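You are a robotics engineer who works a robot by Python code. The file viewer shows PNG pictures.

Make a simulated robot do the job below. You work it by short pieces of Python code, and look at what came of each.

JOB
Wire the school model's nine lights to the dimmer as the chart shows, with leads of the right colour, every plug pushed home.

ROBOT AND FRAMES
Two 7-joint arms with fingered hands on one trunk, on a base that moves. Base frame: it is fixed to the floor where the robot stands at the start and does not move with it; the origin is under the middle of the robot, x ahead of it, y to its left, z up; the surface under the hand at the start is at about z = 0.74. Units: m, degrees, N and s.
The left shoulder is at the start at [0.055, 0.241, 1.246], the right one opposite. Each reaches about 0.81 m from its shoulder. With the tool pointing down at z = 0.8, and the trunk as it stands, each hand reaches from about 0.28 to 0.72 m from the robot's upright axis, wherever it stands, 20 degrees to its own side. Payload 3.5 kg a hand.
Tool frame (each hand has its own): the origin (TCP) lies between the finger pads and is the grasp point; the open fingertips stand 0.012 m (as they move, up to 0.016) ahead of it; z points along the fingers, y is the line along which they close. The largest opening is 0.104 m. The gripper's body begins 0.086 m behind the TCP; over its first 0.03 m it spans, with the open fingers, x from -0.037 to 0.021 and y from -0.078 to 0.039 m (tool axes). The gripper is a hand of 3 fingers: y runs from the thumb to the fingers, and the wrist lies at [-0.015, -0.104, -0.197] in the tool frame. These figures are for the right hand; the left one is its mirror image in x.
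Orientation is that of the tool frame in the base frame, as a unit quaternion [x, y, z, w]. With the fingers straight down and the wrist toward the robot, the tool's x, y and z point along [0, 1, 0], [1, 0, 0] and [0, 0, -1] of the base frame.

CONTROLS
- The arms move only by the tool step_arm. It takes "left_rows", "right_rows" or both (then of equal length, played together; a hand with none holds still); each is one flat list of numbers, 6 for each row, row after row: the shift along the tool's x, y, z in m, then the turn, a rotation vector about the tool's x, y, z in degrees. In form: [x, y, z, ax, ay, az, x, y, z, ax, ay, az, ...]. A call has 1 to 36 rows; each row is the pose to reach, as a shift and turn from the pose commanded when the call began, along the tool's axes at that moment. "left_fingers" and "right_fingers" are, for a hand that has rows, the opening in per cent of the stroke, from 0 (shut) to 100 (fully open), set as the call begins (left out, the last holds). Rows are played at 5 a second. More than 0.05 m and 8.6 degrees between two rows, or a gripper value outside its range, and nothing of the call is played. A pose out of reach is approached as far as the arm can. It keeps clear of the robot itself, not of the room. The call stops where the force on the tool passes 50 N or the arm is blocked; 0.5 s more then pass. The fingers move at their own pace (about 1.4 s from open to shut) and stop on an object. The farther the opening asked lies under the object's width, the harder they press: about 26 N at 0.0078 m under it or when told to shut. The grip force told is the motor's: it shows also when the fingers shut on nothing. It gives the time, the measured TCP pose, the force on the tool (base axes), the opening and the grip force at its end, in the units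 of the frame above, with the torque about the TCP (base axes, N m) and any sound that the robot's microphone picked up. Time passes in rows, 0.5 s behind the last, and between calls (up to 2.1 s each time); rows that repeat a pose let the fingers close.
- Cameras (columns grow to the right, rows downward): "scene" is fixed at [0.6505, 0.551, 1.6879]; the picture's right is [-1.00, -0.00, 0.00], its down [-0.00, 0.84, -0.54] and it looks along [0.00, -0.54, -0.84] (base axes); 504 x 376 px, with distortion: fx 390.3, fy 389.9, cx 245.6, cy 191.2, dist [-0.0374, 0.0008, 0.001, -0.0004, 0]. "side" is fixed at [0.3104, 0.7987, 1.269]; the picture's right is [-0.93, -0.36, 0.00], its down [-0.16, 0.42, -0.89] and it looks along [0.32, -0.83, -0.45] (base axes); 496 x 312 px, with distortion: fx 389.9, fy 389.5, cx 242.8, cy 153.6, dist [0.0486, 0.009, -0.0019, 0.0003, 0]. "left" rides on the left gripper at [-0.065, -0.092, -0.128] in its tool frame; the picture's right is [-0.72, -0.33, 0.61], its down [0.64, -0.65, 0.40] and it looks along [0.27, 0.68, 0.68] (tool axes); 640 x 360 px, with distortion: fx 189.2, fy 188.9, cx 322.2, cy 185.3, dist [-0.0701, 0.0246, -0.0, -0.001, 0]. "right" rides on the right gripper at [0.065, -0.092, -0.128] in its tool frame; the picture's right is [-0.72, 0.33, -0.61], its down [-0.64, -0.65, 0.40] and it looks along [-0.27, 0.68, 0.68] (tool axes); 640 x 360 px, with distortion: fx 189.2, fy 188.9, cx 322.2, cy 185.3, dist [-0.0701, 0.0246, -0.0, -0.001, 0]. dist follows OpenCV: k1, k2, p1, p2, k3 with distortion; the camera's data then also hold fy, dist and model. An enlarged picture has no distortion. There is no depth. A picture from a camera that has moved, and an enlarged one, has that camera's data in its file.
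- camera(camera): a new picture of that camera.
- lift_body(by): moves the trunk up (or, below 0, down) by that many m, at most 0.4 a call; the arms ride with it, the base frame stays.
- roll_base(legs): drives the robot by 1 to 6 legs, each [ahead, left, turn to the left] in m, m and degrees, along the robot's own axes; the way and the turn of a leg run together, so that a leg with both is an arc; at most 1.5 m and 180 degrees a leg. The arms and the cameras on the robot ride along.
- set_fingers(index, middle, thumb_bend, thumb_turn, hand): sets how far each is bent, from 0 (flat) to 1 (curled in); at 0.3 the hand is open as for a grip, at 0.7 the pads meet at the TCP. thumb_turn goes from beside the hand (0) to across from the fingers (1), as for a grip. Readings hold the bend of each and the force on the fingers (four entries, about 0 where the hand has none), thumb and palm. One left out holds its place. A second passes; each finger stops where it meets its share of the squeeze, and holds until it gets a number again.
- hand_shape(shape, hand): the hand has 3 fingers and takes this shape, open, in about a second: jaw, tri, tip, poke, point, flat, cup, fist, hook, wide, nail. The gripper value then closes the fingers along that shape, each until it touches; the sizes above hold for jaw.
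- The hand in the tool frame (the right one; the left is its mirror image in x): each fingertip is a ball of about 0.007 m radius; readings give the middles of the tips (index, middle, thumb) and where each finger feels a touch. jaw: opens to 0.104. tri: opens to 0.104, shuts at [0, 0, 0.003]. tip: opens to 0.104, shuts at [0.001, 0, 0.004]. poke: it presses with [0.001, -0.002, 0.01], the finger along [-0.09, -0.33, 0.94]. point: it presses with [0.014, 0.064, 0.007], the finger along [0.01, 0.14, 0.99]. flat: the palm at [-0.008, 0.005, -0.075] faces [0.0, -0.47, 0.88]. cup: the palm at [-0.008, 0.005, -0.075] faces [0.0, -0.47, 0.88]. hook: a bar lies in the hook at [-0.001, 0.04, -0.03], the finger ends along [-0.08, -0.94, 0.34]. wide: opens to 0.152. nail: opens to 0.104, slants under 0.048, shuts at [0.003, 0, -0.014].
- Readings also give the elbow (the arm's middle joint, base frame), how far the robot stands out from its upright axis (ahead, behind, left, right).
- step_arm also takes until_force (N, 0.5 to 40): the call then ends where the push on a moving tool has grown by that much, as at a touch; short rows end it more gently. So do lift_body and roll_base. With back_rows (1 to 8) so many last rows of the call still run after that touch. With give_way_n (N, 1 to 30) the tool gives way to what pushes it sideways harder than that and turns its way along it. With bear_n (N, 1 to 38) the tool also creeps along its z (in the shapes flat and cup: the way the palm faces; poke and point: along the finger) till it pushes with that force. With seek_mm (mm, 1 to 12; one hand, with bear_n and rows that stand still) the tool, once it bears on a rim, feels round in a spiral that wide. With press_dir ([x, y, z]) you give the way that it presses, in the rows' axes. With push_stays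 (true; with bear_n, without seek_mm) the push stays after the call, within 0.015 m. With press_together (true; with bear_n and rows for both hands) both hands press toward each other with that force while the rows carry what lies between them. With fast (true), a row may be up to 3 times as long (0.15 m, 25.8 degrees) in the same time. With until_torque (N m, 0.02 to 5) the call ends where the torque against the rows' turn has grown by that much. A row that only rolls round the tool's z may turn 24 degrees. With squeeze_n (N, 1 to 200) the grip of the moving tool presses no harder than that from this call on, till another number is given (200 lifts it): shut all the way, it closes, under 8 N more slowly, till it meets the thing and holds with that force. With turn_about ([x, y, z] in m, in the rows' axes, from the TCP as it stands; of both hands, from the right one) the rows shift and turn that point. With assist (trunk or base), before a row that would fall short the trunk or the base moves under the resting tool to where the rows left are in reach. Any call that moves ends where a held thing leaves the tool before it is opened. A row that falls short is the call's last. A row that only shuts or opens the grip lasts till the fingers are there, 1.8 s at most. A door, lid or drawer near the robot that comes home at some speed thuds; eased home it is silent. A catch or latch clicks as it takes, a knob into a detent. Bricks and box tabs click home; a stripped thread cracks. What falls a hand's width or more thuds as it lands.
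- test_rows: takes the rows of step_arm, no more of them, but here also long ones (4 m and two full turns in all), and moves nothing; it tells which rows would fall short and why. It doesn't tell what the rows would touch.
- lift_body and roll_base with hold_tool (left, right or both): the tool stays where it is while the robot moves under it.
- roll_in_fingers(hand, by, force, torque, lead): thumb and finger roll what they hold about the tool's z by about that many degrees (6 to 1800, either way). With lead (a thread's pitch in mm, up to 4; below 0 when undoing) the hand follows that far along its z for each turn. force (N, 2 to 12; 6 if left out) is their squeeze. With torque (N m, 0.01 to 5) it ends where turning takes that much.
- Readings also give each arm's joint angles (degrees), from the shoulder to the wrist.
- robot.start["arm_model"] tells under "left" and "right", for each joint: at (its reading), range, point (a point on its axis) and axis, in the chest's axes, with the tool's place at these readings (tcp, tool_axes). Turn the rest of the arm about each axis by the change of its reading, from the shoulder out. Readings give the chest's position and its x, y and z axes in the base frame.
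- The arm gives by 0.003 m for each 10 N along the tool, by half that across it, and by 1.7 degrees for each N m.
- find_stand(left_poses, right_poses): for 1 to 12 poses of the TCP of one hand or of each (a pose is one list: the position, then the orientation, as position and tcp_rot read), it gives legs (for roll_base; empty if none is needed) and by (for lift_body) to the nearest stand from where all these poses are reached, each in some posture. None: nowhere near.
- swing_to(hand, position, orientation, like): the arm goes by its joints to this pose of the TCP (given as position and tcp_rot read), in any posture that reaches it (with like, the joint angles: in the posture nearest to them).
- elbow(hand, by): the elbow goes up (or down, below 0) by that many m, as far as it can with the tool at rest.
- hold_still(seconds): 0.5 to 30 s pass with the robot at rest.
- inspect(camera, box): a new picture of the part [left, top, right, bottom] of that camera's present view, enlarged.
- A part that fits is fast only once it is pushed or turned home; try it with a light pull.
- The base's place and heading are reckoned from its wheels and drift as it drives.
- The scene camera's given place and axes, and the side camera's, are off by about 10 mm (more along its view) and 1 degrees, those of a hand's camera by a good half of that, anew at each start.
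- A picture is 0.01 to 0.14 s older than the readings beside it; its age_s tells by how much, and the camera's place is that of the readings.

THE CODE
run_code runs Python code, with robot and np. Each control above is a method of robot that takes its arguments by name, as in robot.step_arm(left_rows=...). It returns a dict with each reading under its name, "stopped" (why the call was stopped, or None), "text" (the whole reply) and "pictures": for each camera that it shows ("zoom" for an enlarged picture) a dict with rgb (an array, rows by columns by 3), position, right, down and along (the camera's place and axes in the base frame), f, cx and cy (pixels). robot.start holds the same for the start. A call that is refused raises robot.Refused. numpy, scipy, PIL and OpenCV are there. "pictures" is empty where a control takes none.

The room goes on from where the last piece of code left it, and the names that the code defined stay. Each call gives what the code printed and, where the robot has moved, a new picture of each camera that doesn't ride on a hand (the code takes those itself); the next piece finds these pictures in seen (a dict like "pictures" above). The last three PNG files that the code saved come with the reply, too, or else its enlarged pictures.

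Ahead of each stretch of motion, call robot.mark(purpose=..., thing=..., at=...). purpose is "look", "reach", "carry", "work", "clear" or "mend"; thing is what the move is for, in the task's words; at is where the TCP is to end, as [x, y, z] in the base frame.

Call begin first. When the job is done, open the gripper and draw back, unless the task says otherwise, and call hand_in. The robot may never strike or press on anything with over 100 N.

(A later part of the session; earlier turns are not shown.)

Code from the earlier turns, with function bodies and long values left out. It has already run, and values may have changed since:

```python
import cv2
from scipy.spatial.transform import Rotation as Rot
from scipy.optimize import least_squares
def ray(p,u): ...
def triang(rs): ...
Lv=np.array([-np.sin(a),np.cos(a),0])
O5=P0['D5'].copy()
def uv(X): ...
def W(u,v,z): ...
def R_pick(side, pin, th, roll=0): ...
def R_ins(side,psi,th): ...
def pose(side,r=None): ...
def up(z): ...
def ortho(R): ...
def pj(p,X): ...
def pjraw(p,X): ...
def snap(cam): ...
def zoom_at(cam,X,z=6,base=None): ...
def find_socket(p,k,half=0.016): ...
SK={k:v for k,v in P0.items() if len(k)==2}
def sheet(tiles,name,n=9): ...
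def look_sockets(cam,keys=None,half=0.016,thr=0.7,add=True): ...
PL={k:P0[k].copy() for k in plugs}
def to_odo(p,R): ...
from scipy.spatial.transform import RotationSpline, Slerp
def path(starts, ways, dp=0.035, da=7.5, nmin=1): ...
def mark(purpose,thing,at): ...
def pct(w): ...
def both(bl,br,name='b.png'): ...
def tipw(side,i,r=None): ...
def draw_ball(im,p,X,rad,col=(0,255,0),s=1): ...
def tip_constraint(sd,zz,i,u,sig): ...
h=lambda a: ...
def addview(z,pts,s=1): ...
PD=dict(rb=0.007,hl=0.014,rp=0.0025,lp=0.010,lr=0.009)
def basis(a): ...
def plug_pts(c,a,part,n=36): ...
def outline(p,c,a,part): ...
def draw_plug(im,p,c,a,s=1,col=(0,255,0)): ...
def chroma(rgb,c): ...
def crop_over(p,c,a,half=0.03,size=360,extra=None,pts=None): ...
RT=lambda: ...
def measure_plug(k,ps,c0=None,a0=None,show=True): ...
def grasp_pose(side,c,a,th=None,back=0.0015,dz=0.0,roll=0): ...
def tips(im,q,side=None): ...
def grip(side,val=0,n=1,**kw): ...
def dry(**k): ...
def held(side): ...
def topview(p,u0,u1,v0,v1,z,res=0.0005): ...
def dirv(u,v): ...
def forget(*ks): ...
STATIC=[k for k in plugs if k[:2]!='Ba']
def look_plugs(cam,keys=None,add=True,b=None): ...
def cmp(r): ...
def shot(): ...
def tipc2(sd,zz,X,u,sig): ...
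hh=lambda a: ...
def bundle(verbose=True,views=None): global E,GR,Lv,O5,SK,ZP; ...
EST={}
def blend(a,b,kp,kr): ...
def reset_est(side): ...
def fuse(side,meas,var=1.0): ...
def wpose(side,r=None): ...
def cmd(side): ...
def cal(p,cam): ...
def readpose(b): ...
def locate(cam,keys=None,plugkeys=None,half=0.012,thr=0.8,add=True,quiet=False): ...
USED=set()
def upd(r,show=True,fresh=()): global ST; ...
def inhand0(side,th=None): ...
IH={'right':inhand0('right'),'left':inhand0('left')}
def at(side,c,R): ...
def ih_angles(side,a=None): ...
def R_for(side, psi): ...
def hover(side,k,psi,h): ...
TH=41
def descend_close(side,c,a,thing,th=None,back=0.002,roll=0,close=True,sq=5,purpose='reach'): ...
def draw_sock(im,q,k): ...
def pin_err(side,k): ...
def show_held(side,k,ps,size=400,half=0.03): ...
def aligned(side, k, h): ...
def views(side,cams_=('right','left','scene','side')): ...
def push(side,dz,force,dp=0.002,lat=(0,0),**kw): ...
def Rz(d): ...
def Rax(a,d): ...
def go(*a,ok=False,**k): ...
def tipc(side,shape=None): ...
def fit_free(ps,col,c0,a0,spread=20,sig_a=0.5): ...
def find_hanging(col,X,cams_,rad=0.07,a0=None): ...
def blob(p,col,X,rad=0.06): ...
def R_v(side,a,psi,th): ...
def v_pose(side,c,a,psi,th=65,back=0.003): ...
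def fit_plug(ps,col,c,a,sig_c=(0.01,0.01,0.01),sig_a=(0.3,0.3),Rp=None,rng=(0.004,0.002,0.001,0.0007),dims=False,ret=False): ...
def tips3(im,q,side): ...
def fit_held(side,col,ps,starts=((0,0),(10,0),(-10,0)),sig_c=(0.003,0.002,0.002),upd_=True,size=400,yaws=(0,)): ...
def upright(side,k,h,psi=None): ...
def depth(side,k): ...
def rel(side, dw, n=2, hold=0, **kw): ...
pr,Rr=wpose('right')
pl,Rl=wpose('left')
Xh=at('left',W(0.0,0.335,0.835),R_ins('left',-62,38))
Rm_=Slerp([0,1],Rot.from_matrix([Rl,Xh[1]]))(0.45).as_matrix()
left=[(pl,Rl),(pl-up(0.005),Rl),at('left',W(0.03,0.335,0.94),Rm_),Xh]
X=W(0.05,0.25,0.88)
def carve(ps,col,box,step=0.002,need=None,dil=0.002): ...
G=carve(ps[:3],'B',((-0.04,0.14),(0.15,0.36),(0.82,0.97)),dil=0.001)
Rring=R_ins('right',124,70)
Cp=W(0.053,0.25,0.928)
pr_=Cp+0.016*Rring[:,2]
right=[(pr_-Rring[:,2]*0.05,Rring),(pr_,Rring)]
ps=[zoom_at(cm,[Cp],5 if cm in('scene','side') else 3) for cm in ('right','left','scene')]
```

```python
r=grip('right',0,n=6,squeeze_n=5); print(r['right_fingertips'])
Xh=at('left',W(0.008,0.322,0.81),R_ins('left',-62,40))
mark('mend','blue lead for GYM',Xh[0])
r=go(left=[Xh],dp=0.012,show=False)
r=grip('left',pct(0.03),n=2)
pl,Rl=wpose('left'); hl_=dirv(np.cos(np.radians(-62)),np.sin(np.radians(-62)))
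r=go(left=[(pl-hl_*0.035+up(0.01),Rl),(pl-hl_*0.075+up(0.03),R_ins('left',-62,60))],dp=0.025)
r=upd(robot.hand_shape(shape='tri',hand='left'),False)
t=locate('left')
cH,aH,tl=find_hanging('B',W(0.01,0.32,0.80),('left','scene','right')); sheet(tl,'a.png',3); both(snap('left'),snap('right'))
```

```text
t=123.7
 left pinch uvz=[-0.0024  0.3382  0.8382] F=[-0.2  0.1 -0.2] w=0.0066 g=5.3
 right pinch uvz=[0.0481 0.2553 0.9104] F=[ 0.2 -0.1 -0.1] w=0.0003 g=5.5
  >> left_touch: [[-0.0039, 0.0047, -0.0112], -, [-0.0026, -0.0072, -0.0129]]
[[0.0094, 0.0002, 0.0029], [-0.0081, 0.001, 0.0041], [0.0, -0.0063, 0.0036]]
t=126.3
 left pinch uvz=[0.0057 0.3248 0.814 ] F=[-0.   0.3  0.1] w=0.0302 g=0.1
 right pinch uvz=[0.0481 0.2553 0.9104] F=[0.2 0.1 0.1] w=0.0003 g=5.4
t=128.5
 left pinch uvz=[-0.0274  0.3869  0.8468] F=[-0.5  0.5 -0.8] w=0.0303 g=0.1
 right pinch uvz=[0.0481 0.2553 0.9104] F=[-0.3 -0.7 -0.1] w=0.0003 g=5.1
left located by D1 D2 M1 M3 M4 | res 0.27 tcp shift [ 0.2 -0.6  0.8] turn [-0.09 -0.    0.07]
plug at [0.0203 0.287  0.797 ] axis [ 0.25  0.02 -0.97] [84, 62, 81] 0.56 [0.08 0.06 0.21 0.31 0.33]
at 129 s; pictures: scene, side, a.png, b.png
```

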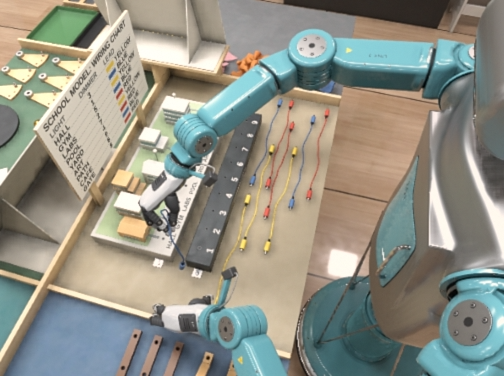

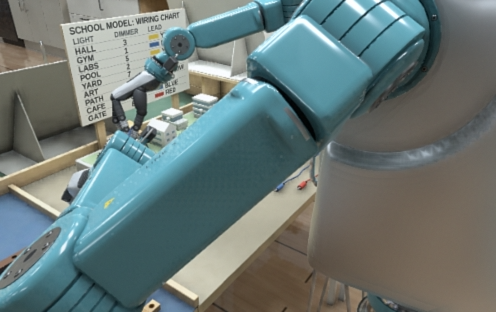

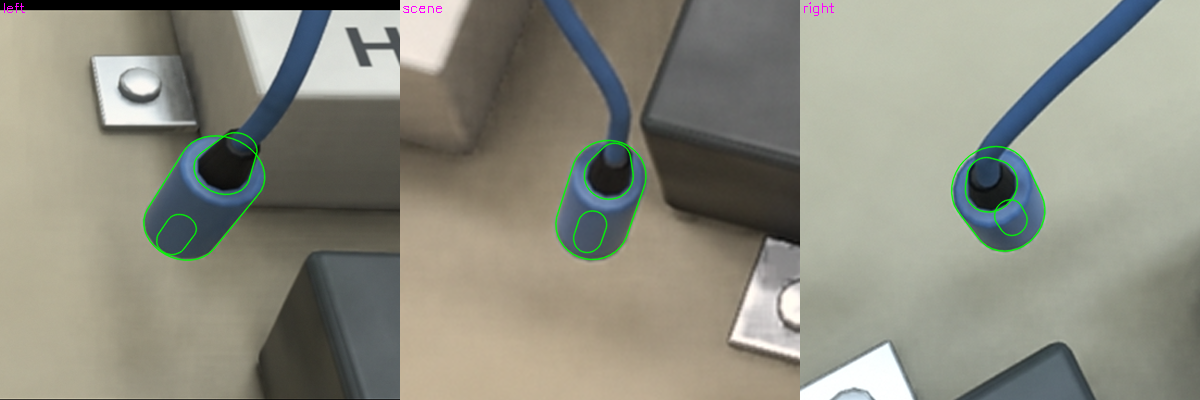

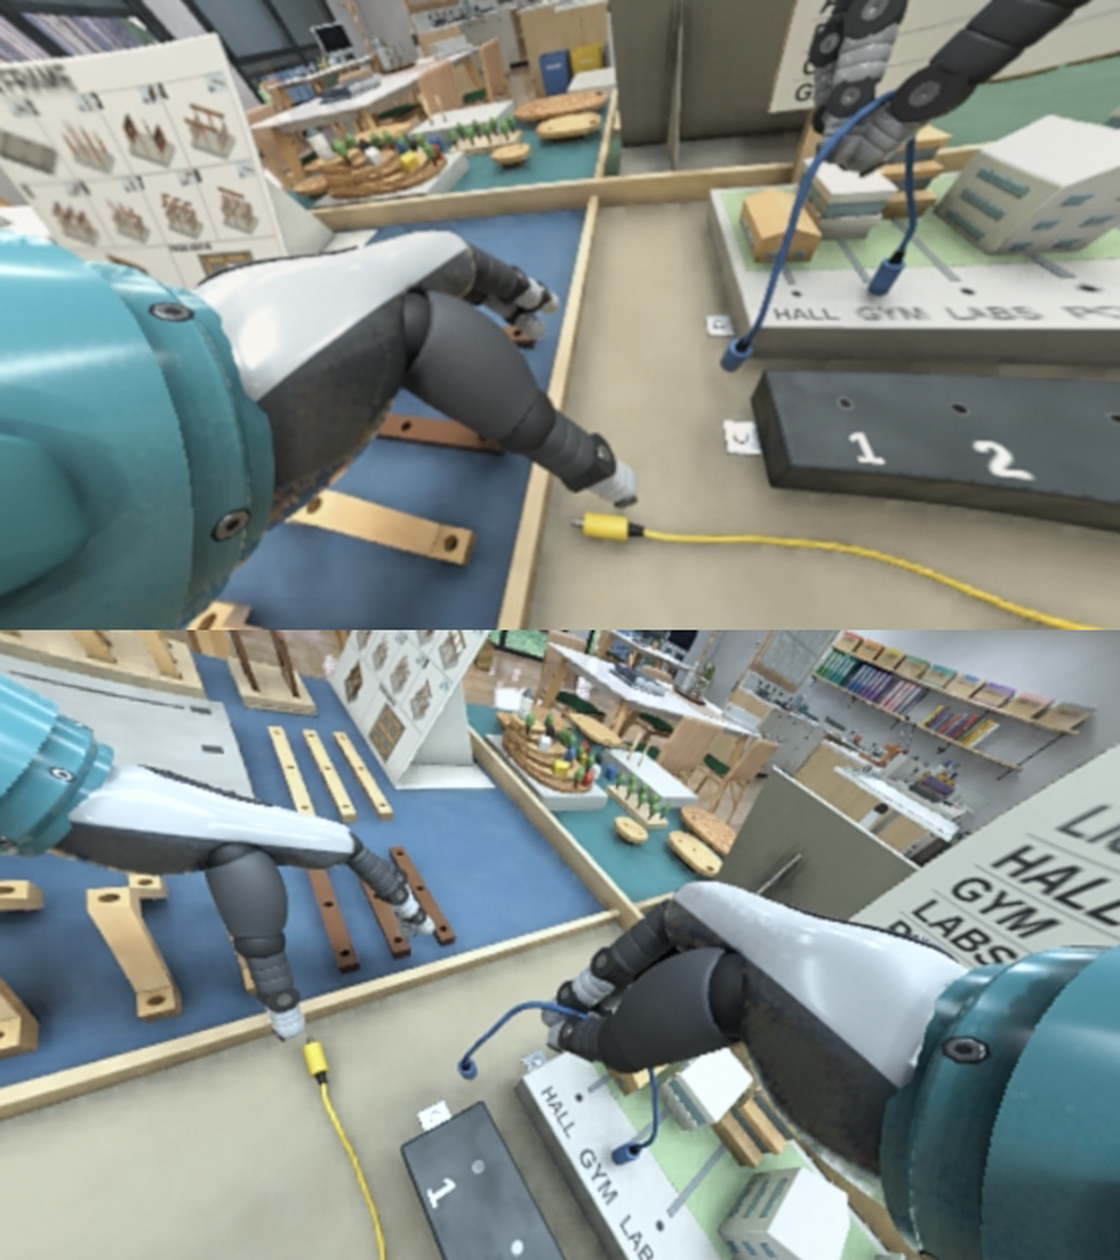

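```python
def v_grab(side,col,c,a,psi,thing,cams_,th=66,purpose='reach',other=None,sq=14,pre=0.035,check=True):
    g=v_pose(side,c,a,psi,th); hd=np.cross(g[1][:,1],a); hd*=np.sign(hd@dirv(np.cos(np.radians(psi)),np.sin(np.radians(psi))))
    mark(purpose,thing,g[0])
    kw={side:[(g[0]-hd*pre,g[1]),g],side[0]+'f':pct(0.03)}
    if other: kw.update(other)
    r=go(dp=0.025,show=False,**kw)
    if r[side+'_width']>0.036: r=upd(robot.hold_still(seconds=0.5),False)
    t=locate(side,quiet=True)
    ps=[zoom_at(cm,[c],6 if cm!=side else 5) for cm in cams_]
    c2,a2=fit_free(ps,col,c,a,8); p,R=wpose(side); ct=R.T@(c2-p); print('in tool',np.round(ct*1e3,1),np.round(ih_angles(side,R.T@a2),1))
    tl=[crop_over(q,c2,a2,size=300,half=0.04,extra=lambda im,q:tips3(im,q,side)) for q in ps]
    off=c2-(g[0]+a*0.003+g[1]@np.array([0,0,0.0037]))+(g[0]-p)
    if check and (abs(off@hd)>0.0035 or abs(off@a)>0.003 or abs(off@g[1][:,1])>0.006):
        print('OFF',off@hd,off@a,off@g[1][:,1]); return False,c2,a2,tl
    r=grip(side,0,n=6,squeeze_n=sq); print(r[side+'_fingertips'],r[side+'_finger forces'])
    sg=-1 if side=='right' else 1; th2=np.radians(79)
    a_=np.array([sg*np.cos(th2),-0.1,np.sin(th2)]); IH[side]=(np.array([-sg*0.0008,0.001,0.007]),a_/np.linalg.norm(a_))
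    return True,c2,a2,tl
g=v_pose('left',cH,aH,-65,66); print(dry(left=[g]))
ok,c2,a2,tl=v_grab('left','B',cH,aH,-65,'blue lead for GYM',('left','right','scene'),purpose='mend')
if ok:
    P=views('left',('left','right','scene')); tl+=fit_held('left','B',list(P.values()),size=300)
sheet(tl,'a.png',3)
```

```text
4 rows: every row is in reach
plug at [0.0209 0.2863 0.7964] axis [ 0.25  0.03 -0.97] [66, 79, 0] 0.41 [0.12 0.08 0.32 0.36 0.37]
in tool [0.7 1.6 6.9] [65.6  0.2]
t=133.5
 left pinch uvz=[0.0183 0.2862 0.7992] F=[ 0.1 -0.1  0.3] w=0.0033 g=11.7
 right pinch uvz=[0.0481 0.2553 0.9104] F=[0.1 0.2 0.1] w=0.0003 g=4.4
  >> left_touch: [[-0.0075, 0.007, 0.0017], [0.0051, 0.0047, 0.0077], [0.0005, -0.0034, 0.0033]]
[[-0.0091, 0.0061, 0.0038], [0.0108, 0.0079, 0.0025], [0.0008, -0.0094, 0.0019]] [6.7, 5.4, 0.0, 0.0, 8.9, 0.0]
left in hand c [-1.   0.9  6.1] theta,yaw [79.8  4.5] pinch from front 15.4 [32, 27, 0] 0.67 [0.51 0.26 0.17 1.08 0.79] | tilt u,v [24.1 -9.4]
at 134 s; pictures: scene, side, a.png
```

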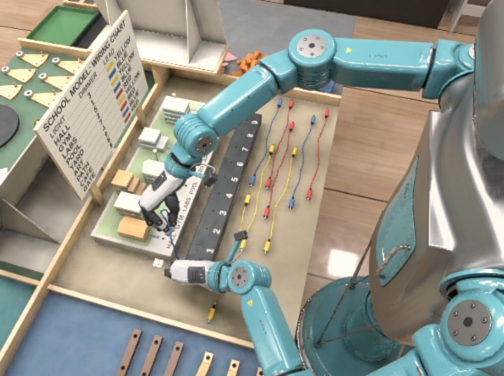

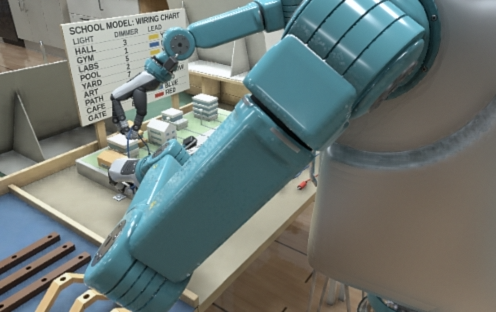

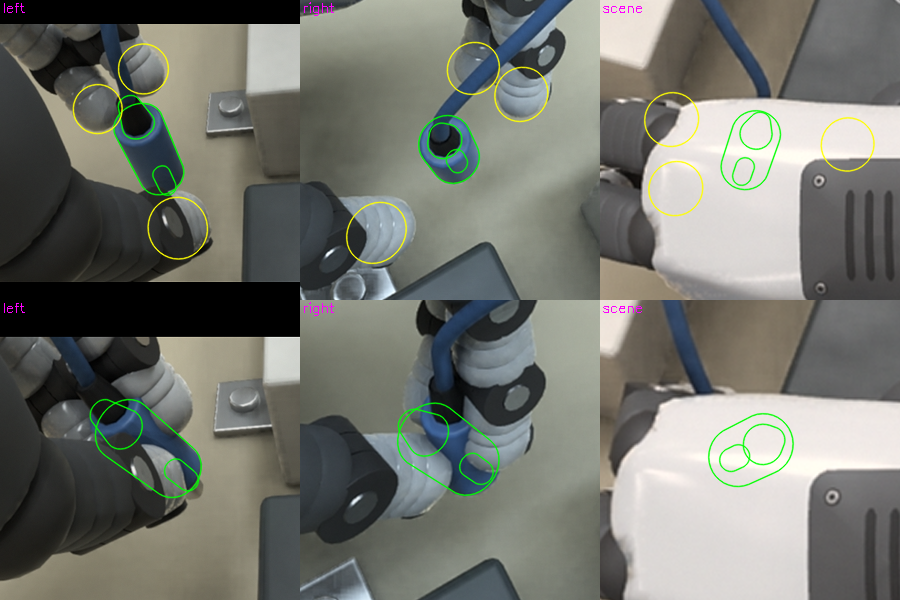

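```python
def setIH(side,th,yaw,c):
    sg=-1 if side=='right' else 1; t,y=np.radians([th,yaw]); IH[side]=(np.array(c)*1e-3,np.array([sg*np.cos(t)*np.cos(y),np.sin(y),np.sin(t)*np.cos(y)]))
setIH('left',79,-6,[-1,3,7])
P=views('left',('left','right')); tl=fit_held('left','B',list(P.values()),starts=((0,0),(8,0),(-8,0),(0,0.002)),yaws=(0,7,-7),size=500); sheet(tl,'a.png',2)
```

```text
left in hand c [-0.3  4.2  7.9] theta,yaw [ 80.2 -11.1] pinch from front 16.3 [30, 39] 0.51 [0.46 0.19 0.18 0.87 0.68] | tilt u,v [  9.7 -16.3]
at 134 s; pictures: a.png
```

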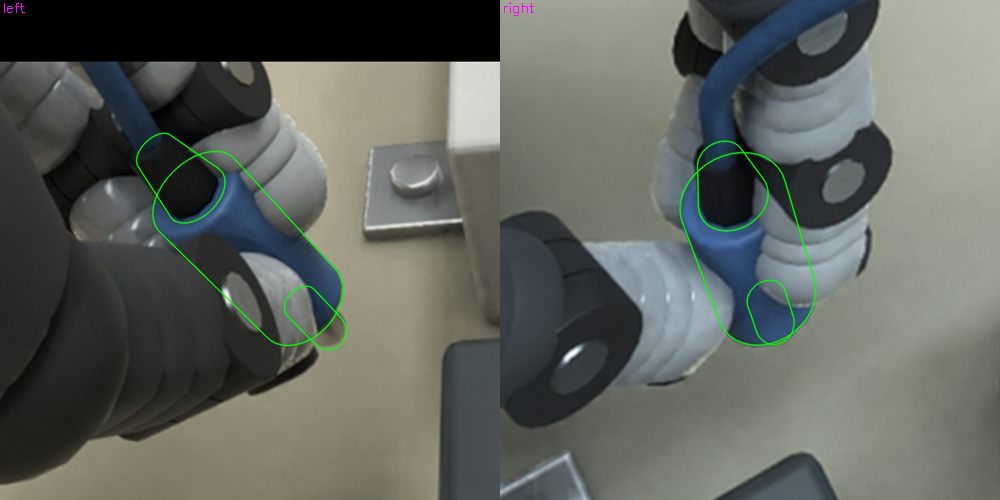

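```python
pr,Rr=wpose('right'); pl,Rl=wpose('left')
g=hover('left','D1',-62,0.006)
mark('clear','cord of the GYM lead',pr)
r=grip('right',pct(0.035),n=2)
right=[(pr-Rr[:,2]*0.055,Rr),(W(0.02,0.13,0.99),R_ins('right',100,62)),(W(-0.04,0.04,0.92),R_ins('right',85,55)),(W(-0.05,0.03,0.87),R_ins('right',85,50))]
left=[(pl+up(0.005),Rl),(pl+up(0.025),Slerp([0,1],Rot.from_matrix([Rl,g[1]]))(0.3).as_matrix()),(g[0]+up(0.012)+Lv*0.015,g[1]),g]
print(dry(left=left,right=right))
mark('carry','blue plug into dimmer 1',g[0])
r=go(left=left,right=right,dp=0.03,da=6); print(r['left_fingertips'],r['left_finger forces'])
t=locate('right')+locate('left')
P=views('left'); fit_held('left','B',[P['left'],P['right']],yaws=(0,5,-5)); pin_err('left','D1')
sheet(show_held('left','D1',P.values()),'a.png',4)
```

```text
t=134.9
 left pinch uvz=[0.0183 0.2862 0.7992] F=[0.  0.2 0. ] w=0.0001 g=14.1
 right pinch uvz=[0.0481 0.2553 0.9104] F=[-0.1 -0.1 -0. ] w=0.0332 g=0.1
  >> left_touch: [[-0.0077, 0.0065, 0.003], [0.0049, 0.0059, 0.0037], [0.0001, 0.0007, 0.0017]]
11 rows: every row is in reach
t=138.0
 left pinch uvz=[-0.0045  0.2234  0.8112] F=[-0.  -0.2 -0.3] w=0.0001 g=14.0
 right pinch uvz=[-0.0498  0.0323  0.8667] F=[ 0.4 -0.3  0. ] w=0.0332 g=0.0
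  >> left_touch: [[-0.0076, 0.0082, 0.0026], [0.0047, 0.0056, 0.0026], [-0.0001, 0.0003, 0.0025]]
[[-0.0093, 0.0076, 0.0043], [0.0098, 0.0027, 0.0003], [0.0008, -0.0039, 0.0015]] [11.5, 9.0, 0.0, 0.1, 8.8, 0.0]
right located by D4 D3 D2 D1 M3 M1 | res 0.24 tcp shift [ 0.2  0.7 -0.1] turn [-0.03  0.02  0.06]
left located by D2 D4 D1 M3 M4 M1 M5 | res 0.47 tcp shift [ 1.1 -0.3  0.3] turn [-0.02  0.11  0.01]
left in hand c [0.1 5.6 6.1] theta,yaw [85.6 13. ] pinch from front 16.6 [26, 32] 0.56 [0.82 0.7  0.35 1.15 1.05] | tilt u,v [23.6  6.3]
left D1 pin tip - socket (u,v,z) mm [11.2  4.  10.3] tilt [23.6  6.3]
at 143 s; pictures: scene, side, a.png
```

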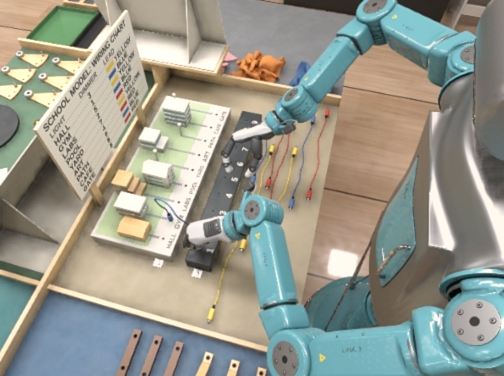

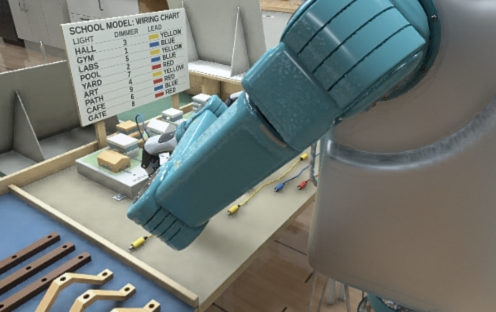

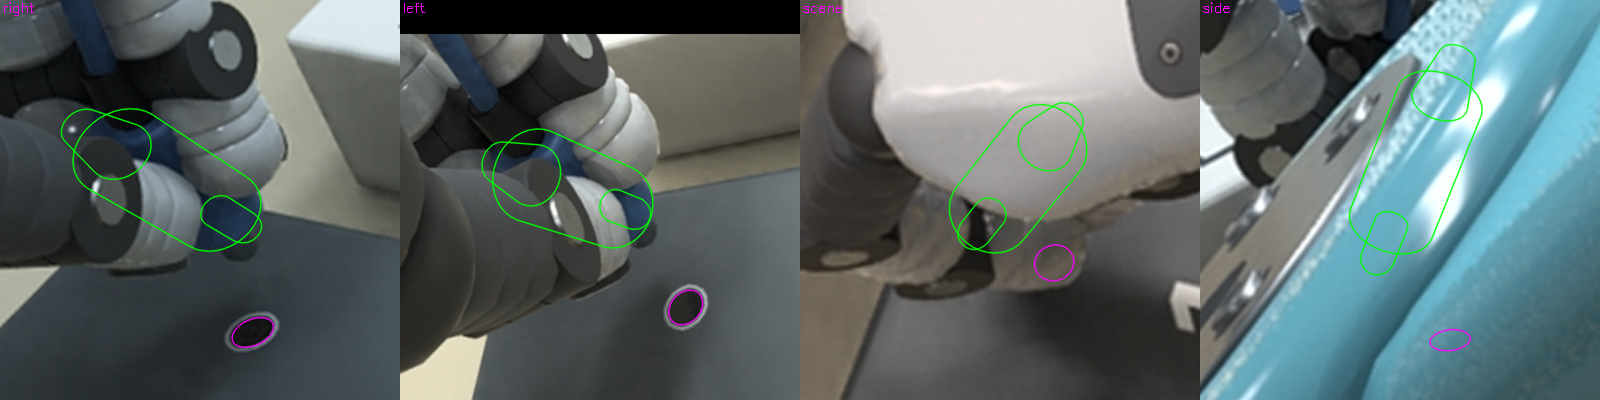

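```python
setIH('left',82,-8,[0,7,7])
fit_held('left','B',[P['left'],P['right']],starts=((0,0),(7,0),(-7,0),(0,0.002)),yaws=(0,6,-6),sig_c=(0.003,0.002,0.002)); pin_err('left','D1')
sheet(show_held('left','D1',[P['left'],P['right'],P['scene']],size=520),'a.png',3)
```

```text
left in hand c [0.7 6.3 6.5] theta,yaw [87.8 11. ] pinch from front 17.1 [25, 33] 0.56 [0.79 0.71 0.37 1.2  1.08] | tilt u,v [22.9  3.4]
left D1 pin tip - socket (u,v,z) mm [11.4  3.7  9.7] tilt [22.9  3.4]
at 143 s; pictures: a.png
```

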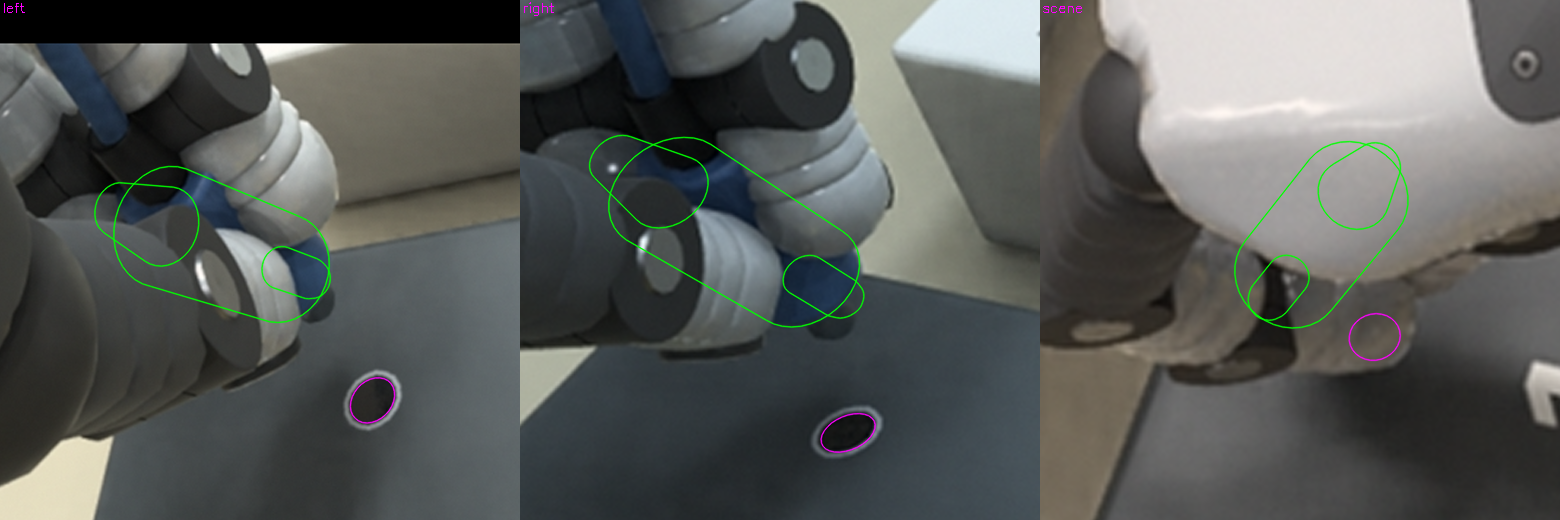

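```python
def vcrop(p,X,half=0.03,size=520,gam=0.6):
    mm=((X-p['position'])@p['along'])/p['f']; u=pj(p,X)[0]; s=size/(2*half/mm)
    q={k:v for k,v in p.items() if isinstance(k,str) and k!='sq'}; q['f']=p['f']*s; q['cx']=(p['cx']-u[0])*s+size/2; q['cy']=(p['cy']-u[1])*s+size/2
    im=cv2.warpAffine(p['rgb'].astype(np.uint8),np.array([[s,0,size/2-u[0]*s],[0,s,size/2-u[1]*s]]),(size,size),flags=cv2.INTER_CUBIC)
    q['rgb']=(255*(im/255.)**gam).astype(np.uint8); return q
def ticks(im):
    im=im.copy()
    for x in range(0,im.shape[1],50):
        for y in range(0,im.shape[0],50): cv2.circle(im,(x,y),1,(255,255,0) if x%100 or y%100 else (255,0,0),-1)
    return im
c,a=held('left'); CQ=[vcrop(P[k],c+a*0.002,0.027,600) for k in ('left','right')]
sheet([ticks(q['rgb']) for q in CQ],'a.png',2)
```

```text
at 143 s; pictures: a.png
```

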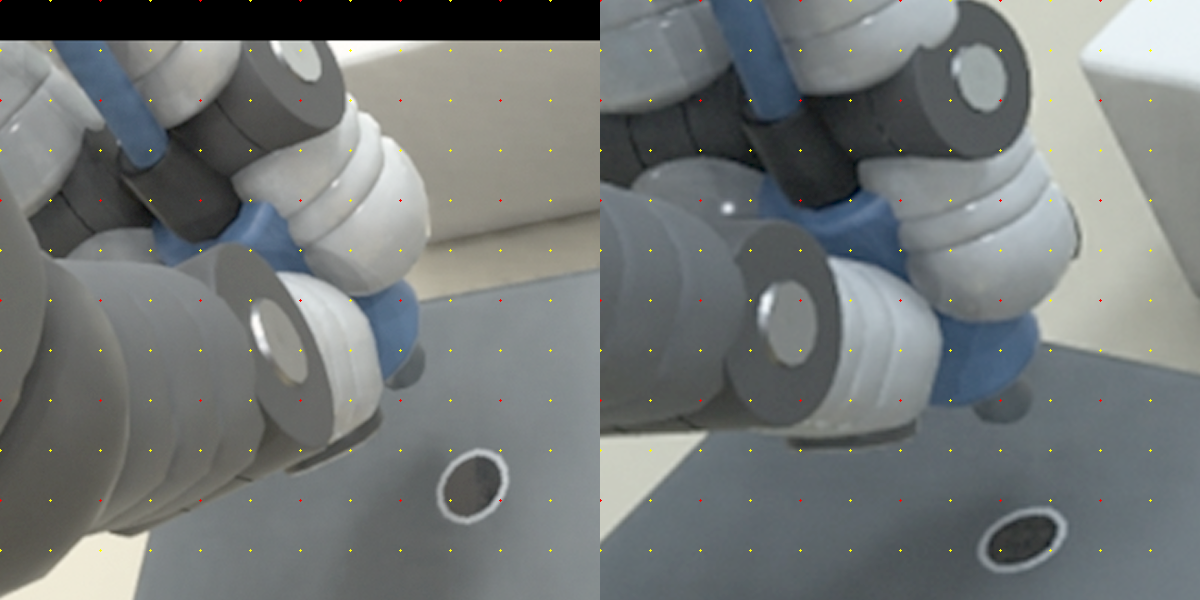

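```python
KS={'tip':PD['hl']+PD['lp']-PD['rp'],'top':-PD['hl']-PD['lr'],'base':-PD['hl'],'front':PD['hl']}
def fit_keys(side,qs,keys,sig_c=0.003):
    p,R=wpose(side); c0,a0=held(side); b1,b2=basis(a0)
    def un(x): a=a0+x[3]*b1+x[4]*b2; return c0+x[:3],a/np.linalg.norm(a)
    def F(x):
        c,a=un(x); r=[]
        for q,ks in zip(qs,keys):
            mm=((c-q['position'])@q['along'])/q['f']
            for k,u in ks.items(): r+=list((pj(q,c+a*KS[k])[0]-u)*mm/0.0003)
        return np.r_[r,x[:3]/sig_c,x[3:]/0.4]
    s=least_squares(F,np.zeros(5),x_scale=[1e-3]*3+[.05]*2); c,a=un(s.x); IH[side]=(R.T@(c-p),R.T@a)
    sd=np.sqrt(np.diag(np.linalg.inv(s.jac.T@s.jac)))
    print(side,'in hand',np.round(IH[side][0]*1e3,1),np.round(ih_angles(side),1),'res',np.round(s.fun[:-5]*0.3,1),'sd',np.round(sd[:3]*1e3,1),np.round(np.degrees(sd[3:]),1))
setIH('left',82,-8,[0,7,7])
fit_keys('left',CQ,[dict(tip=(400,362),top=(145,150),base=(198,203)),dict(tip=(402,394),top=(175,103),base=(216,172))]); pin_err('left','D1')
sheet(show_held('left','D1',[P['left'],P['right']],size=520),'a.png',2)
```

```text
left in hand [-0.4  8.6  5.7] [83.3 -4.4] res [-0.2 -0.1 -0.4  0.   0.4 -0.2 -0.1  0.2 -0.5  0.1  0.6  0. ] sd [0.8 0.6 0.8] [0.4 0.6]
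left D1 pin tip - socket (u,v,z) mm [7.5 2.6 9.4] tilt [7.1 0.4]
at 143 s; pictures: a.png
```

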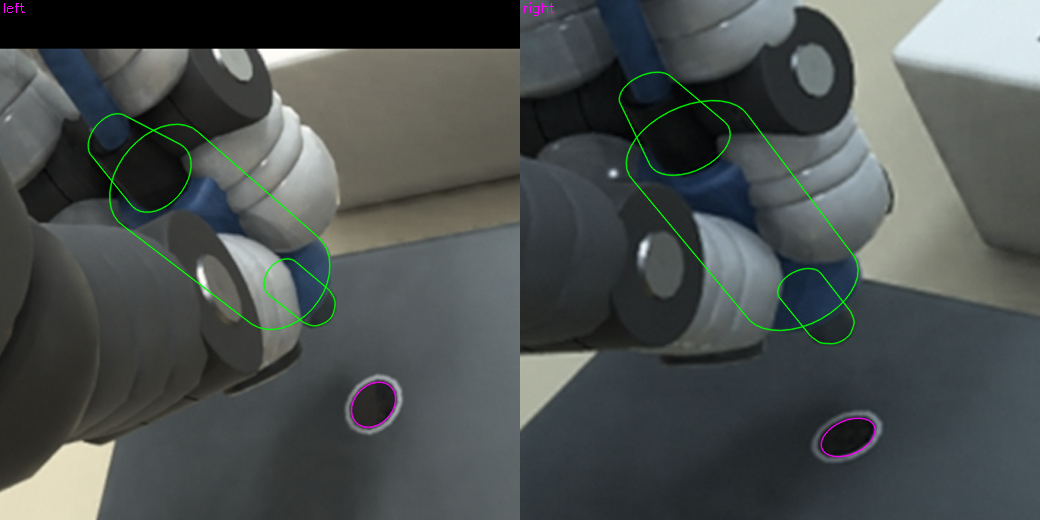

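```python
mark('carry','blue plug into dimmer 1',aligned('left','D1',0.0025)[0])
r=go(left=[aligned('left','D1',0.0025)],dp=0.006,da=4); print(r['left_fingertips'],r['left_finger forces'])
t=locate('left')
P=views('left'); c,a=held('left'); CQ=[vcrop(P[k],c+a*0.004,0.027,600) for k in ('left','right')]
def over(q,side,k):
    im=q['rgb'].copy(); c,a=held(side)
    for kk,s in KS.items():
        u=pj(q,c+a*s)[0]; cv2.drawMarker(im,(int(round(u[0])),int(round(u[1]))),(0,255,0),cv2.MARKER_CROSS,9,1)
    draw_ball(im,q,c+a*KS['tip'],PD['rp']); draw_sock(im,q,k); return ticks(im)
sheet([over(q,'left','D1') for q in CQ],'a.png',2); sheet(show_held('left','D1',[P['scene'],P['side']]),'b.png',2)
```

```text
t=143.5
 left pinch uvz=[-0.0081  0.2207  0.8058] F=[-0.7  0.8  0. ] w=0.0001 g=13.4
 right pinch uvz=[-0.0496  0.033   0.8666] F=[-0.2  0.1  0.8] w=0.0332 g=0.1
  >> left_touch: [[-0.0075, 0.009, 0.003], [0.005, 0.0067, 0.0021], [0.0004, 0.0009, 0.0016]]
[[-0.0093, 0.0076, 0.0043], [0.0098, 0.0027, 0.0003], [0.0008, -0.0039, 0.0015]] [12.7, 10.4, 0.0, 0.1, 8.5, 0.1]
left located by D2 D4 M3 M4 M1 M5 | res 0.37 tcp shift [ 0.4 -0.6  0.2] turn [ 0.16 -0.09 -0.  ]
at 144 s; pictures: scene, side, a.png, b.png
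```

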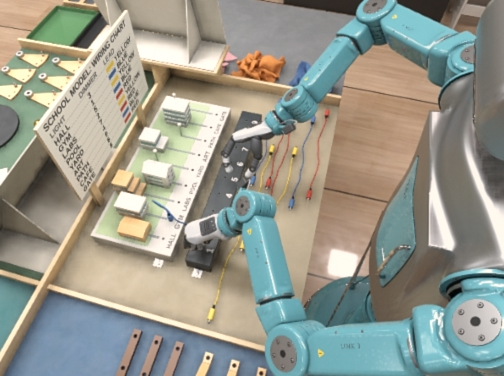

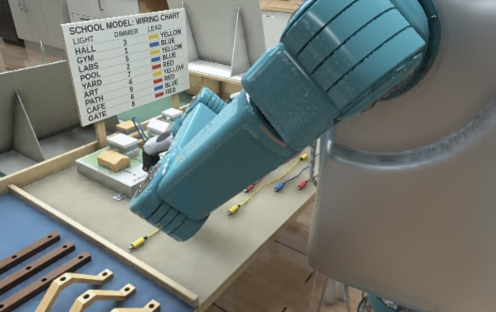

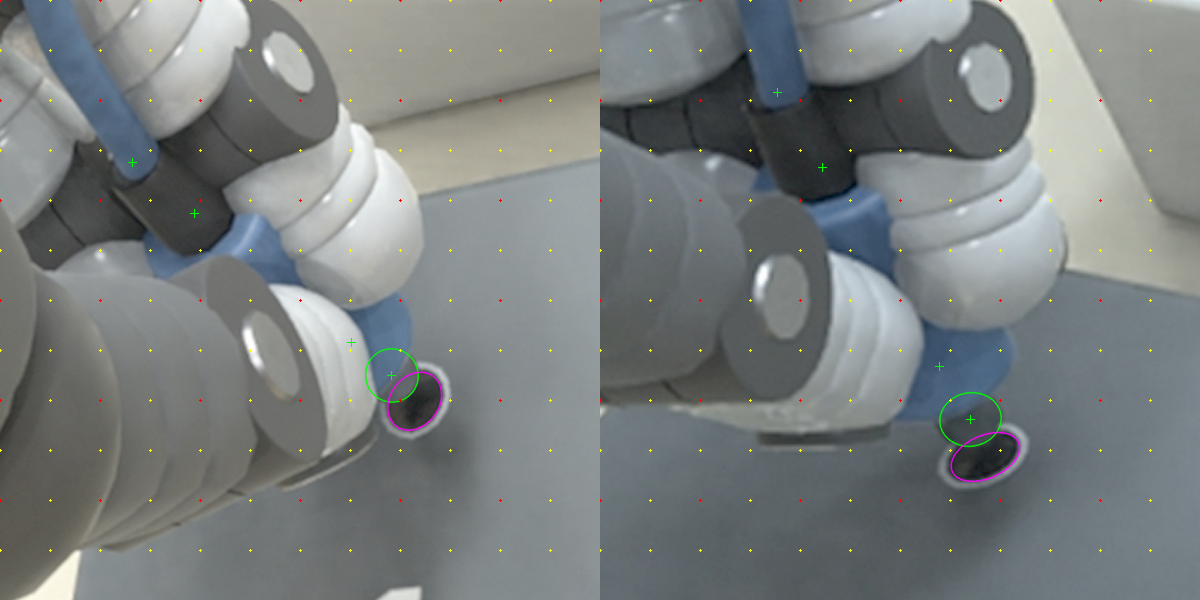

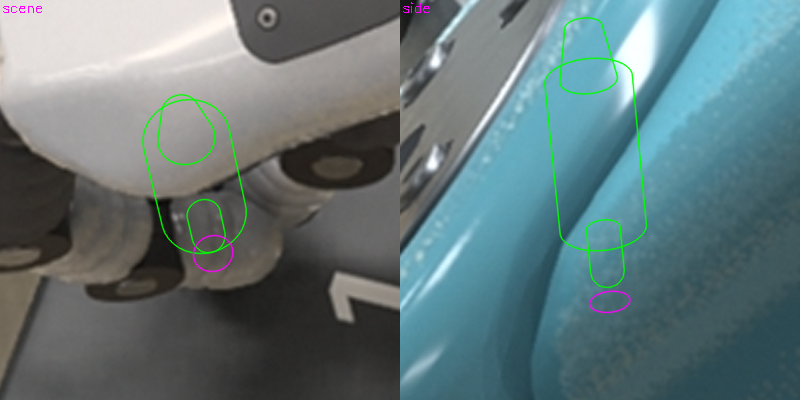

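```python
def heard(r): return [l for l in r['text'].split('\n') if l.startswith('heard')]
def press(side,k,thing,force=13,travel=0.026):
    mark('work',thing,aligned(side,k,-0.01)[0])
    p,R=wpose(side); r=rel(side,up(-travel),n=int(travel/0.003),until_force=force); upd(r)
    EST[side]=[*to_odo(p+up((pose(side)[0]-to_odo(p,R)[0])[2]),R),1.0]
    print('  went down %.1f mm'%(1e3*(p-wpose(side)[0])[2]),r[side+'_finger forces'],heard(r)); return r
r=press('left','D1','blue plug into dimmer 1')
t=locate('left',add=False)
P=views('left',('left','right')); sheet([ticks(vcrop(q,SK['D1']+up(0.012),0.027,500)['rgb']) for q in P.values()],'a.png',2); pin_err('left','D1')
```

```text
t=145.4
 left pinch uvz=[-0.0085  0.2209  0.7943] F=[-2.9  0.8  2.4] w=0.0001 g=13.8
 right pinch uvz=[-0.0496  0.033   0.8666] F=[ 0.1  0.5 -0.2] w=0.0332 g=0.1
  >> left_touch: [[-0.0071, 0.0091, 0.0029], [0.0059, 0.0057, 0.0033], [-0.0006, 0.0006, 0.0016]]
  >> heard: snap
  >> stopped in row 7 (left hand): the force on the tool changed by as much as was asked; the commanded pose now lies on the row's line, as far along as the tool got
  went down 11.6 mm [13.1, 12.5, 0.0, 0.0, 10.9, 0.1] ['heard: snap']
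left located by D2 D4 M3 M4 M1 M5 | res 0.66 tcp shift [-0.4 -0.3 -0.1] turn [-0.01 -0.06 -0.02]
left D1 pin tip - socket (u,v,z) mm [-0.1 -0.7 -9.1] tilt [0.1 0.2]
at 145 s; pictures: scene, side, a.png
```

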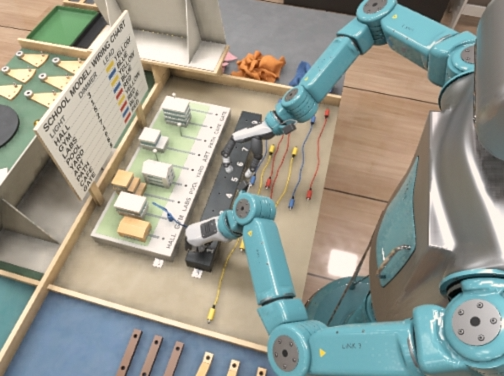

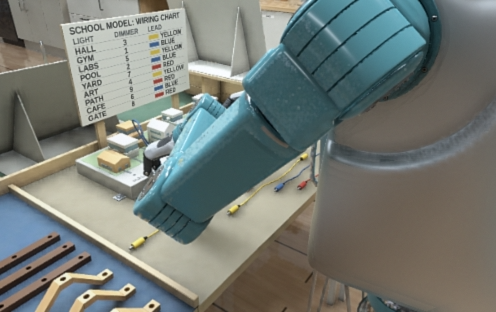

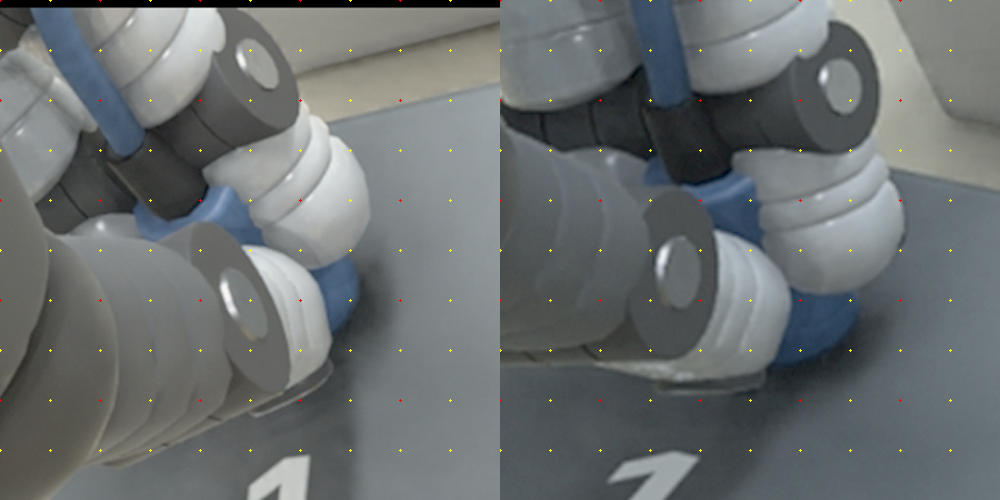

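```python
def pull(side,thing,d=0.005):
    p,R=wpose(side); mark('work',thing,p+up(0.002))
    r=rel(side,up(d),2,2); upd(r,False); EST[side]=[*to_odo(p+up(0.002),R),1.0]
    F=np.array(r[side+'_mean force']); print('pull',np.round(F@RT(),1),heard(r)); return r
r=pull('left','blue plug in dimmer 1')
mark('clear','blue plug in dimmer 1',wpose('left')[0])
r=grip('left',pct(0.036),n=2); print(r['left_fingertips'],heard(r))
t=locate('left',add=False)
P=views('left',('left','right')); sheet([ticks(vcrop(q,SK['D1']+up(0.012),0.035,500)['rgb']) for q in P.values()],'a.png',2)
```

```text
pull [-1.5 -1.3 -7.9] []
t=148.7
 left pinch uvz=[-0.0081  0.2198  0.7962] F=[-1.2 -0.2 -0.4] w=0.0363 g=0.1
 right pinch uvz=[-0.0496  0.033   0.8666] F=[-0.1  0.  -0.1] w=0.0332 g=0.0
[[-0.0087, 0.0252, 0.004], [0.0089, 0.0254, 0.004], [0.0, -0.0264, 0.0032]] []
left located by D2 D4 M3 M4 M1 M5 | res 0.51 tcp shift [ 0.2  0.2 -0.7] turn [0.06 0.16 0.03]
at 149 s; pictures: scene, side, a.png
```

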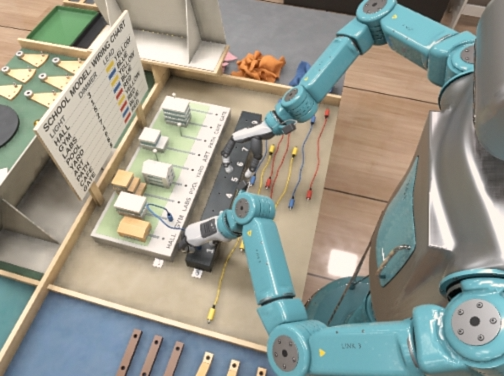

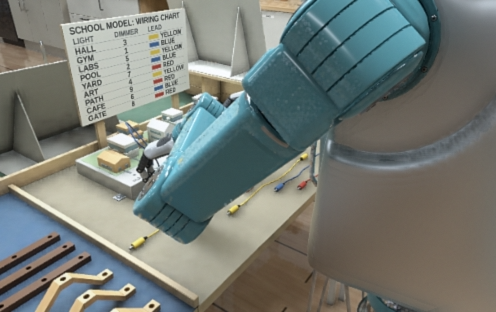

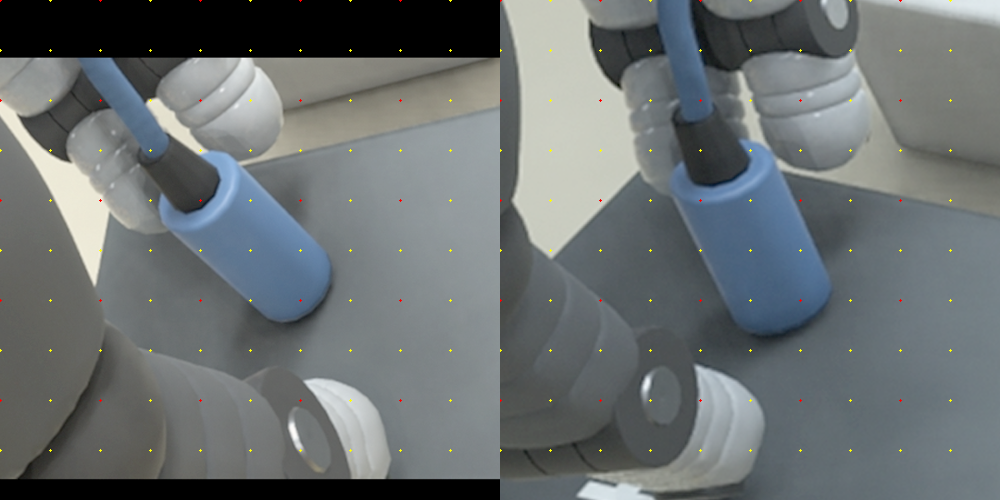

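```python
USED.add('D1')
p,R=wpose('right'); X=p+R@np.array([0,0,-0.035])
HQ=[vcrop(zoom_at('right',[X],2.2),X,0.075,700,0.7),vcrop(zoom_at('scene',[X],5),X,0.075,700,0.7)]
sheet([ticks(q['rgb']) for q in HQ],'a.png',2)
```

```text
at 149 s; pictures: a.png
```

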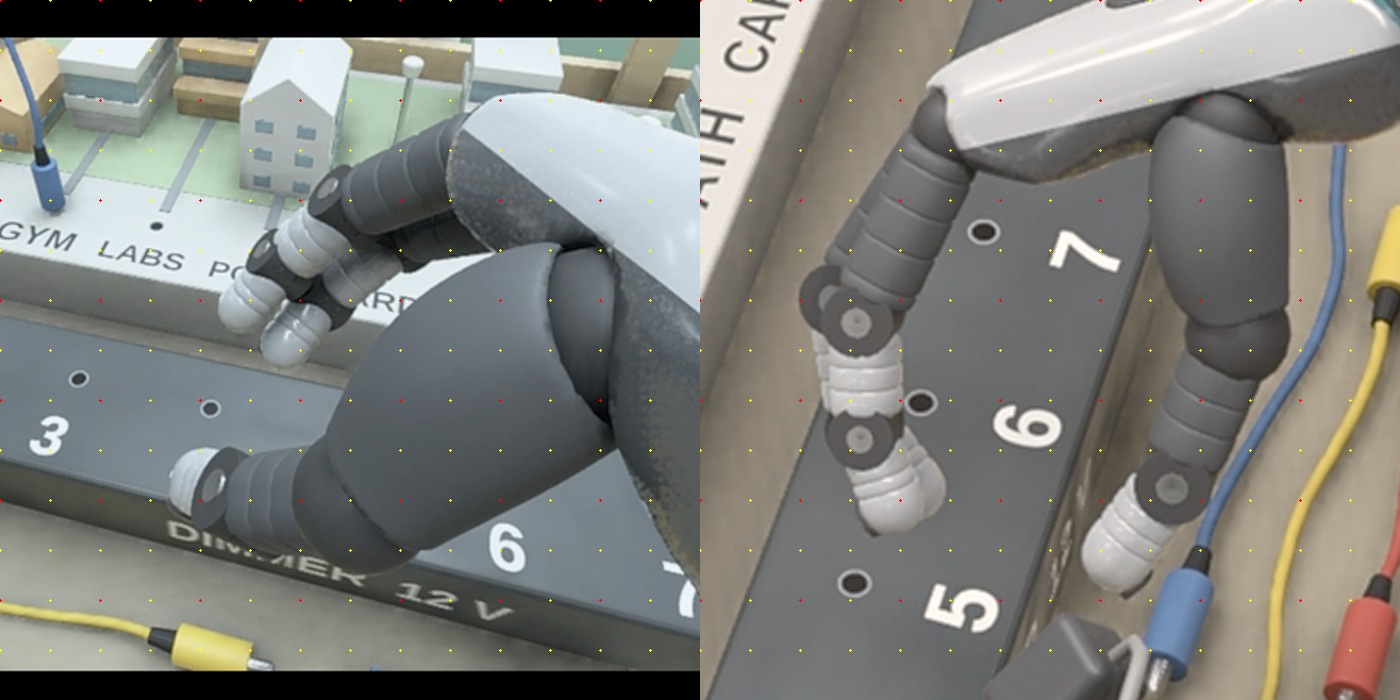

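```python
for n,(a_,b_) in dict(tip=((244,309),(192,500)),DIP=((264,251),(159,440)),PIP=((328,189),(156,323)),IP=((214,484),(472,489)),thMCP=((365,505),(538,338)),thbase=((590,330),(520,135)),MCP=((470,140),(236,115))).items():
    Y=triang([(HQ[0]['position'],ray(HQ[0],a_)),(HQ[1]['position'],ray(HQ[1],b_))]); print(n,np.round(R.T@(Y-p)*1e3,1))
_=bundle()
for k in STATIC: print(k,uv(PL[k]),end='; ')
```

```text
tip [ 8.1 24.7  4.9]
DIP [16.  32.9 -8.3]
PIP [ 18.7  38.2 -33.5]
IP [  8.1 -34.2 -15.5]
thMCP [ -0.8 -38.8 -48.9]
thbase [  7.9 -26.5 -91.9]
MCP [ 14.1  30.6 -76.5]
rms 0.40 grid [ 0.7142 -0.0882  0.7795 -0.2528  0.0559  0.0969  0.     -0.      0.056 ] sdz 0.3 ZP 0.7466 T [ 5.   2.1 -2. ]
 L [ 0.6  5.4 -5.2  4.1 -4.4 -2.1] sd [0.4 0.4 0.5 0.9 0.8 0.8] 
 R [-4.7 -2.5 -5.6  0.2 -5.1  0.7] sd [0.3 0.4 0.5 0.8 0.7 0.7]
 nuisance rms [0.52 0.52 0.41 0.68 0.55 0.54]
YaL [-0.0746  0.3651  0.7466]; YaR [-0.0743  0.0345  0.7466]; YbL [-0.0989  0.1711  0.7466]; YbR [-0.0989 -0.1601  0.7466]; YcL [-0.1612  0.1612  0.7466]; YcR [-0.1678 -0.1701  0.7466]; RaL [-0.1357  0.0614  0.7466]; RaR [-0.1383 -0.2694  0.7466]; RbL [-0.1172 -0.0353  0.7466]; RbR [-0.1168 -0.3662  0.7466]; BbL [-0.0714 -0.0321  0.7466]; BbR [-0.0793 -0.3625  0.7466]; BcL [-0.1951  0.0147  0.7466]; BcR [-0.1991 -0.3158  0.7466]; RcL [-0.2377 -0.0271  0.7466]; RcR [-0.2384 -0.3579  0.7466];
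at 149 s; pictures: none, as the robot has not moved
```

```python
def hvec(psi): return dirv(np.cos(np.radians(psi)),np.sin(np.radians(psi)))
def mid(Ra,Rb,t): return Slerp([0,1],Rot.from_matrix([Ra,Rb]))(t).as_matrix()
def grasp_pose(side,c,a,th=None,back=0.002,dz=0.0,roll=0):
    R=R_pick(side,a,TH if th is None else th,roll); return c-a*back+up(dz)-R@tipc(side,'nail'),R
def inhand0(side,th=None):
    th=TH if th is None else th; sg=-1 if side=='right' else 1
    a=np.array([sg*np.cos(np.radians(th)),0,np.sin(np.radians(th))]); return tipc(side,'nail')+a*0.002+0.0035*np.array([-sg*a[2],0,abs(a[0])]),a
TH=22
pl,Rl=wpose('left'); pr,Rr=wpose('right')
g=grasp_pose('left',PL['YaL'],Lv)
left=[(pl-hvec(-62)*0.035+up(0.003),Rl),(g[0]+up(0.075)-Lv*0.02,mid(Rl,g[1],0.6))]
Bw=(W(-0.135,-0.03,0.83),R_ins('right',80,66))
right=[(pr*0.7+Bw[0]*0.3,mid(Rr,Bw[1],0.3)),Bw]
mark('clear','blue plug in dimmer 1',left[-1][0])
r=go(left=left,right=right,dp=0.03,show=False)
mark('reach','yellow lead for HALL',g[0])
r=upd(robot.hand_shape(shape='nail',hand='left'),False)
r=go(left=[(g[0]+up(0.028),g[1])],lf=pct(0.023),dp=0.01,nmin=5)
t=locate('left',quiet=True)
ps=[zoom_at(cm,[PL['YaL']],6) for cm in ('left','scene','side')]
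cA,aA,tl=measure_plug('YaL',ps); sheet([crop_over(q,cA,aA,size=400,half=0.04,extra=lambda im,q:tips(im,q,'left')) for q in ps],'a.png',3)
```

```text
t=153.5
 left pinch uvz=[-0.0745  0.363   0.7755] F=[ 0.4 -0.7 -0.3] w=0.0264 g=8.0
 right pinch uvz=[-0.1351 -0.0294  0.8261] F=[-0.3  0.2  0. ] w=0.0332 g=0.1
YaL uvz [-0.0744  0.3653  0.7465] d [ 0.2018  0.1941 -0.1582] yaw -0.6 [69, 85, 0] 0.70 [0.09 0.12 0.17 0.51 0.51]
at 154 s; pictures: scene, side, a.png
```

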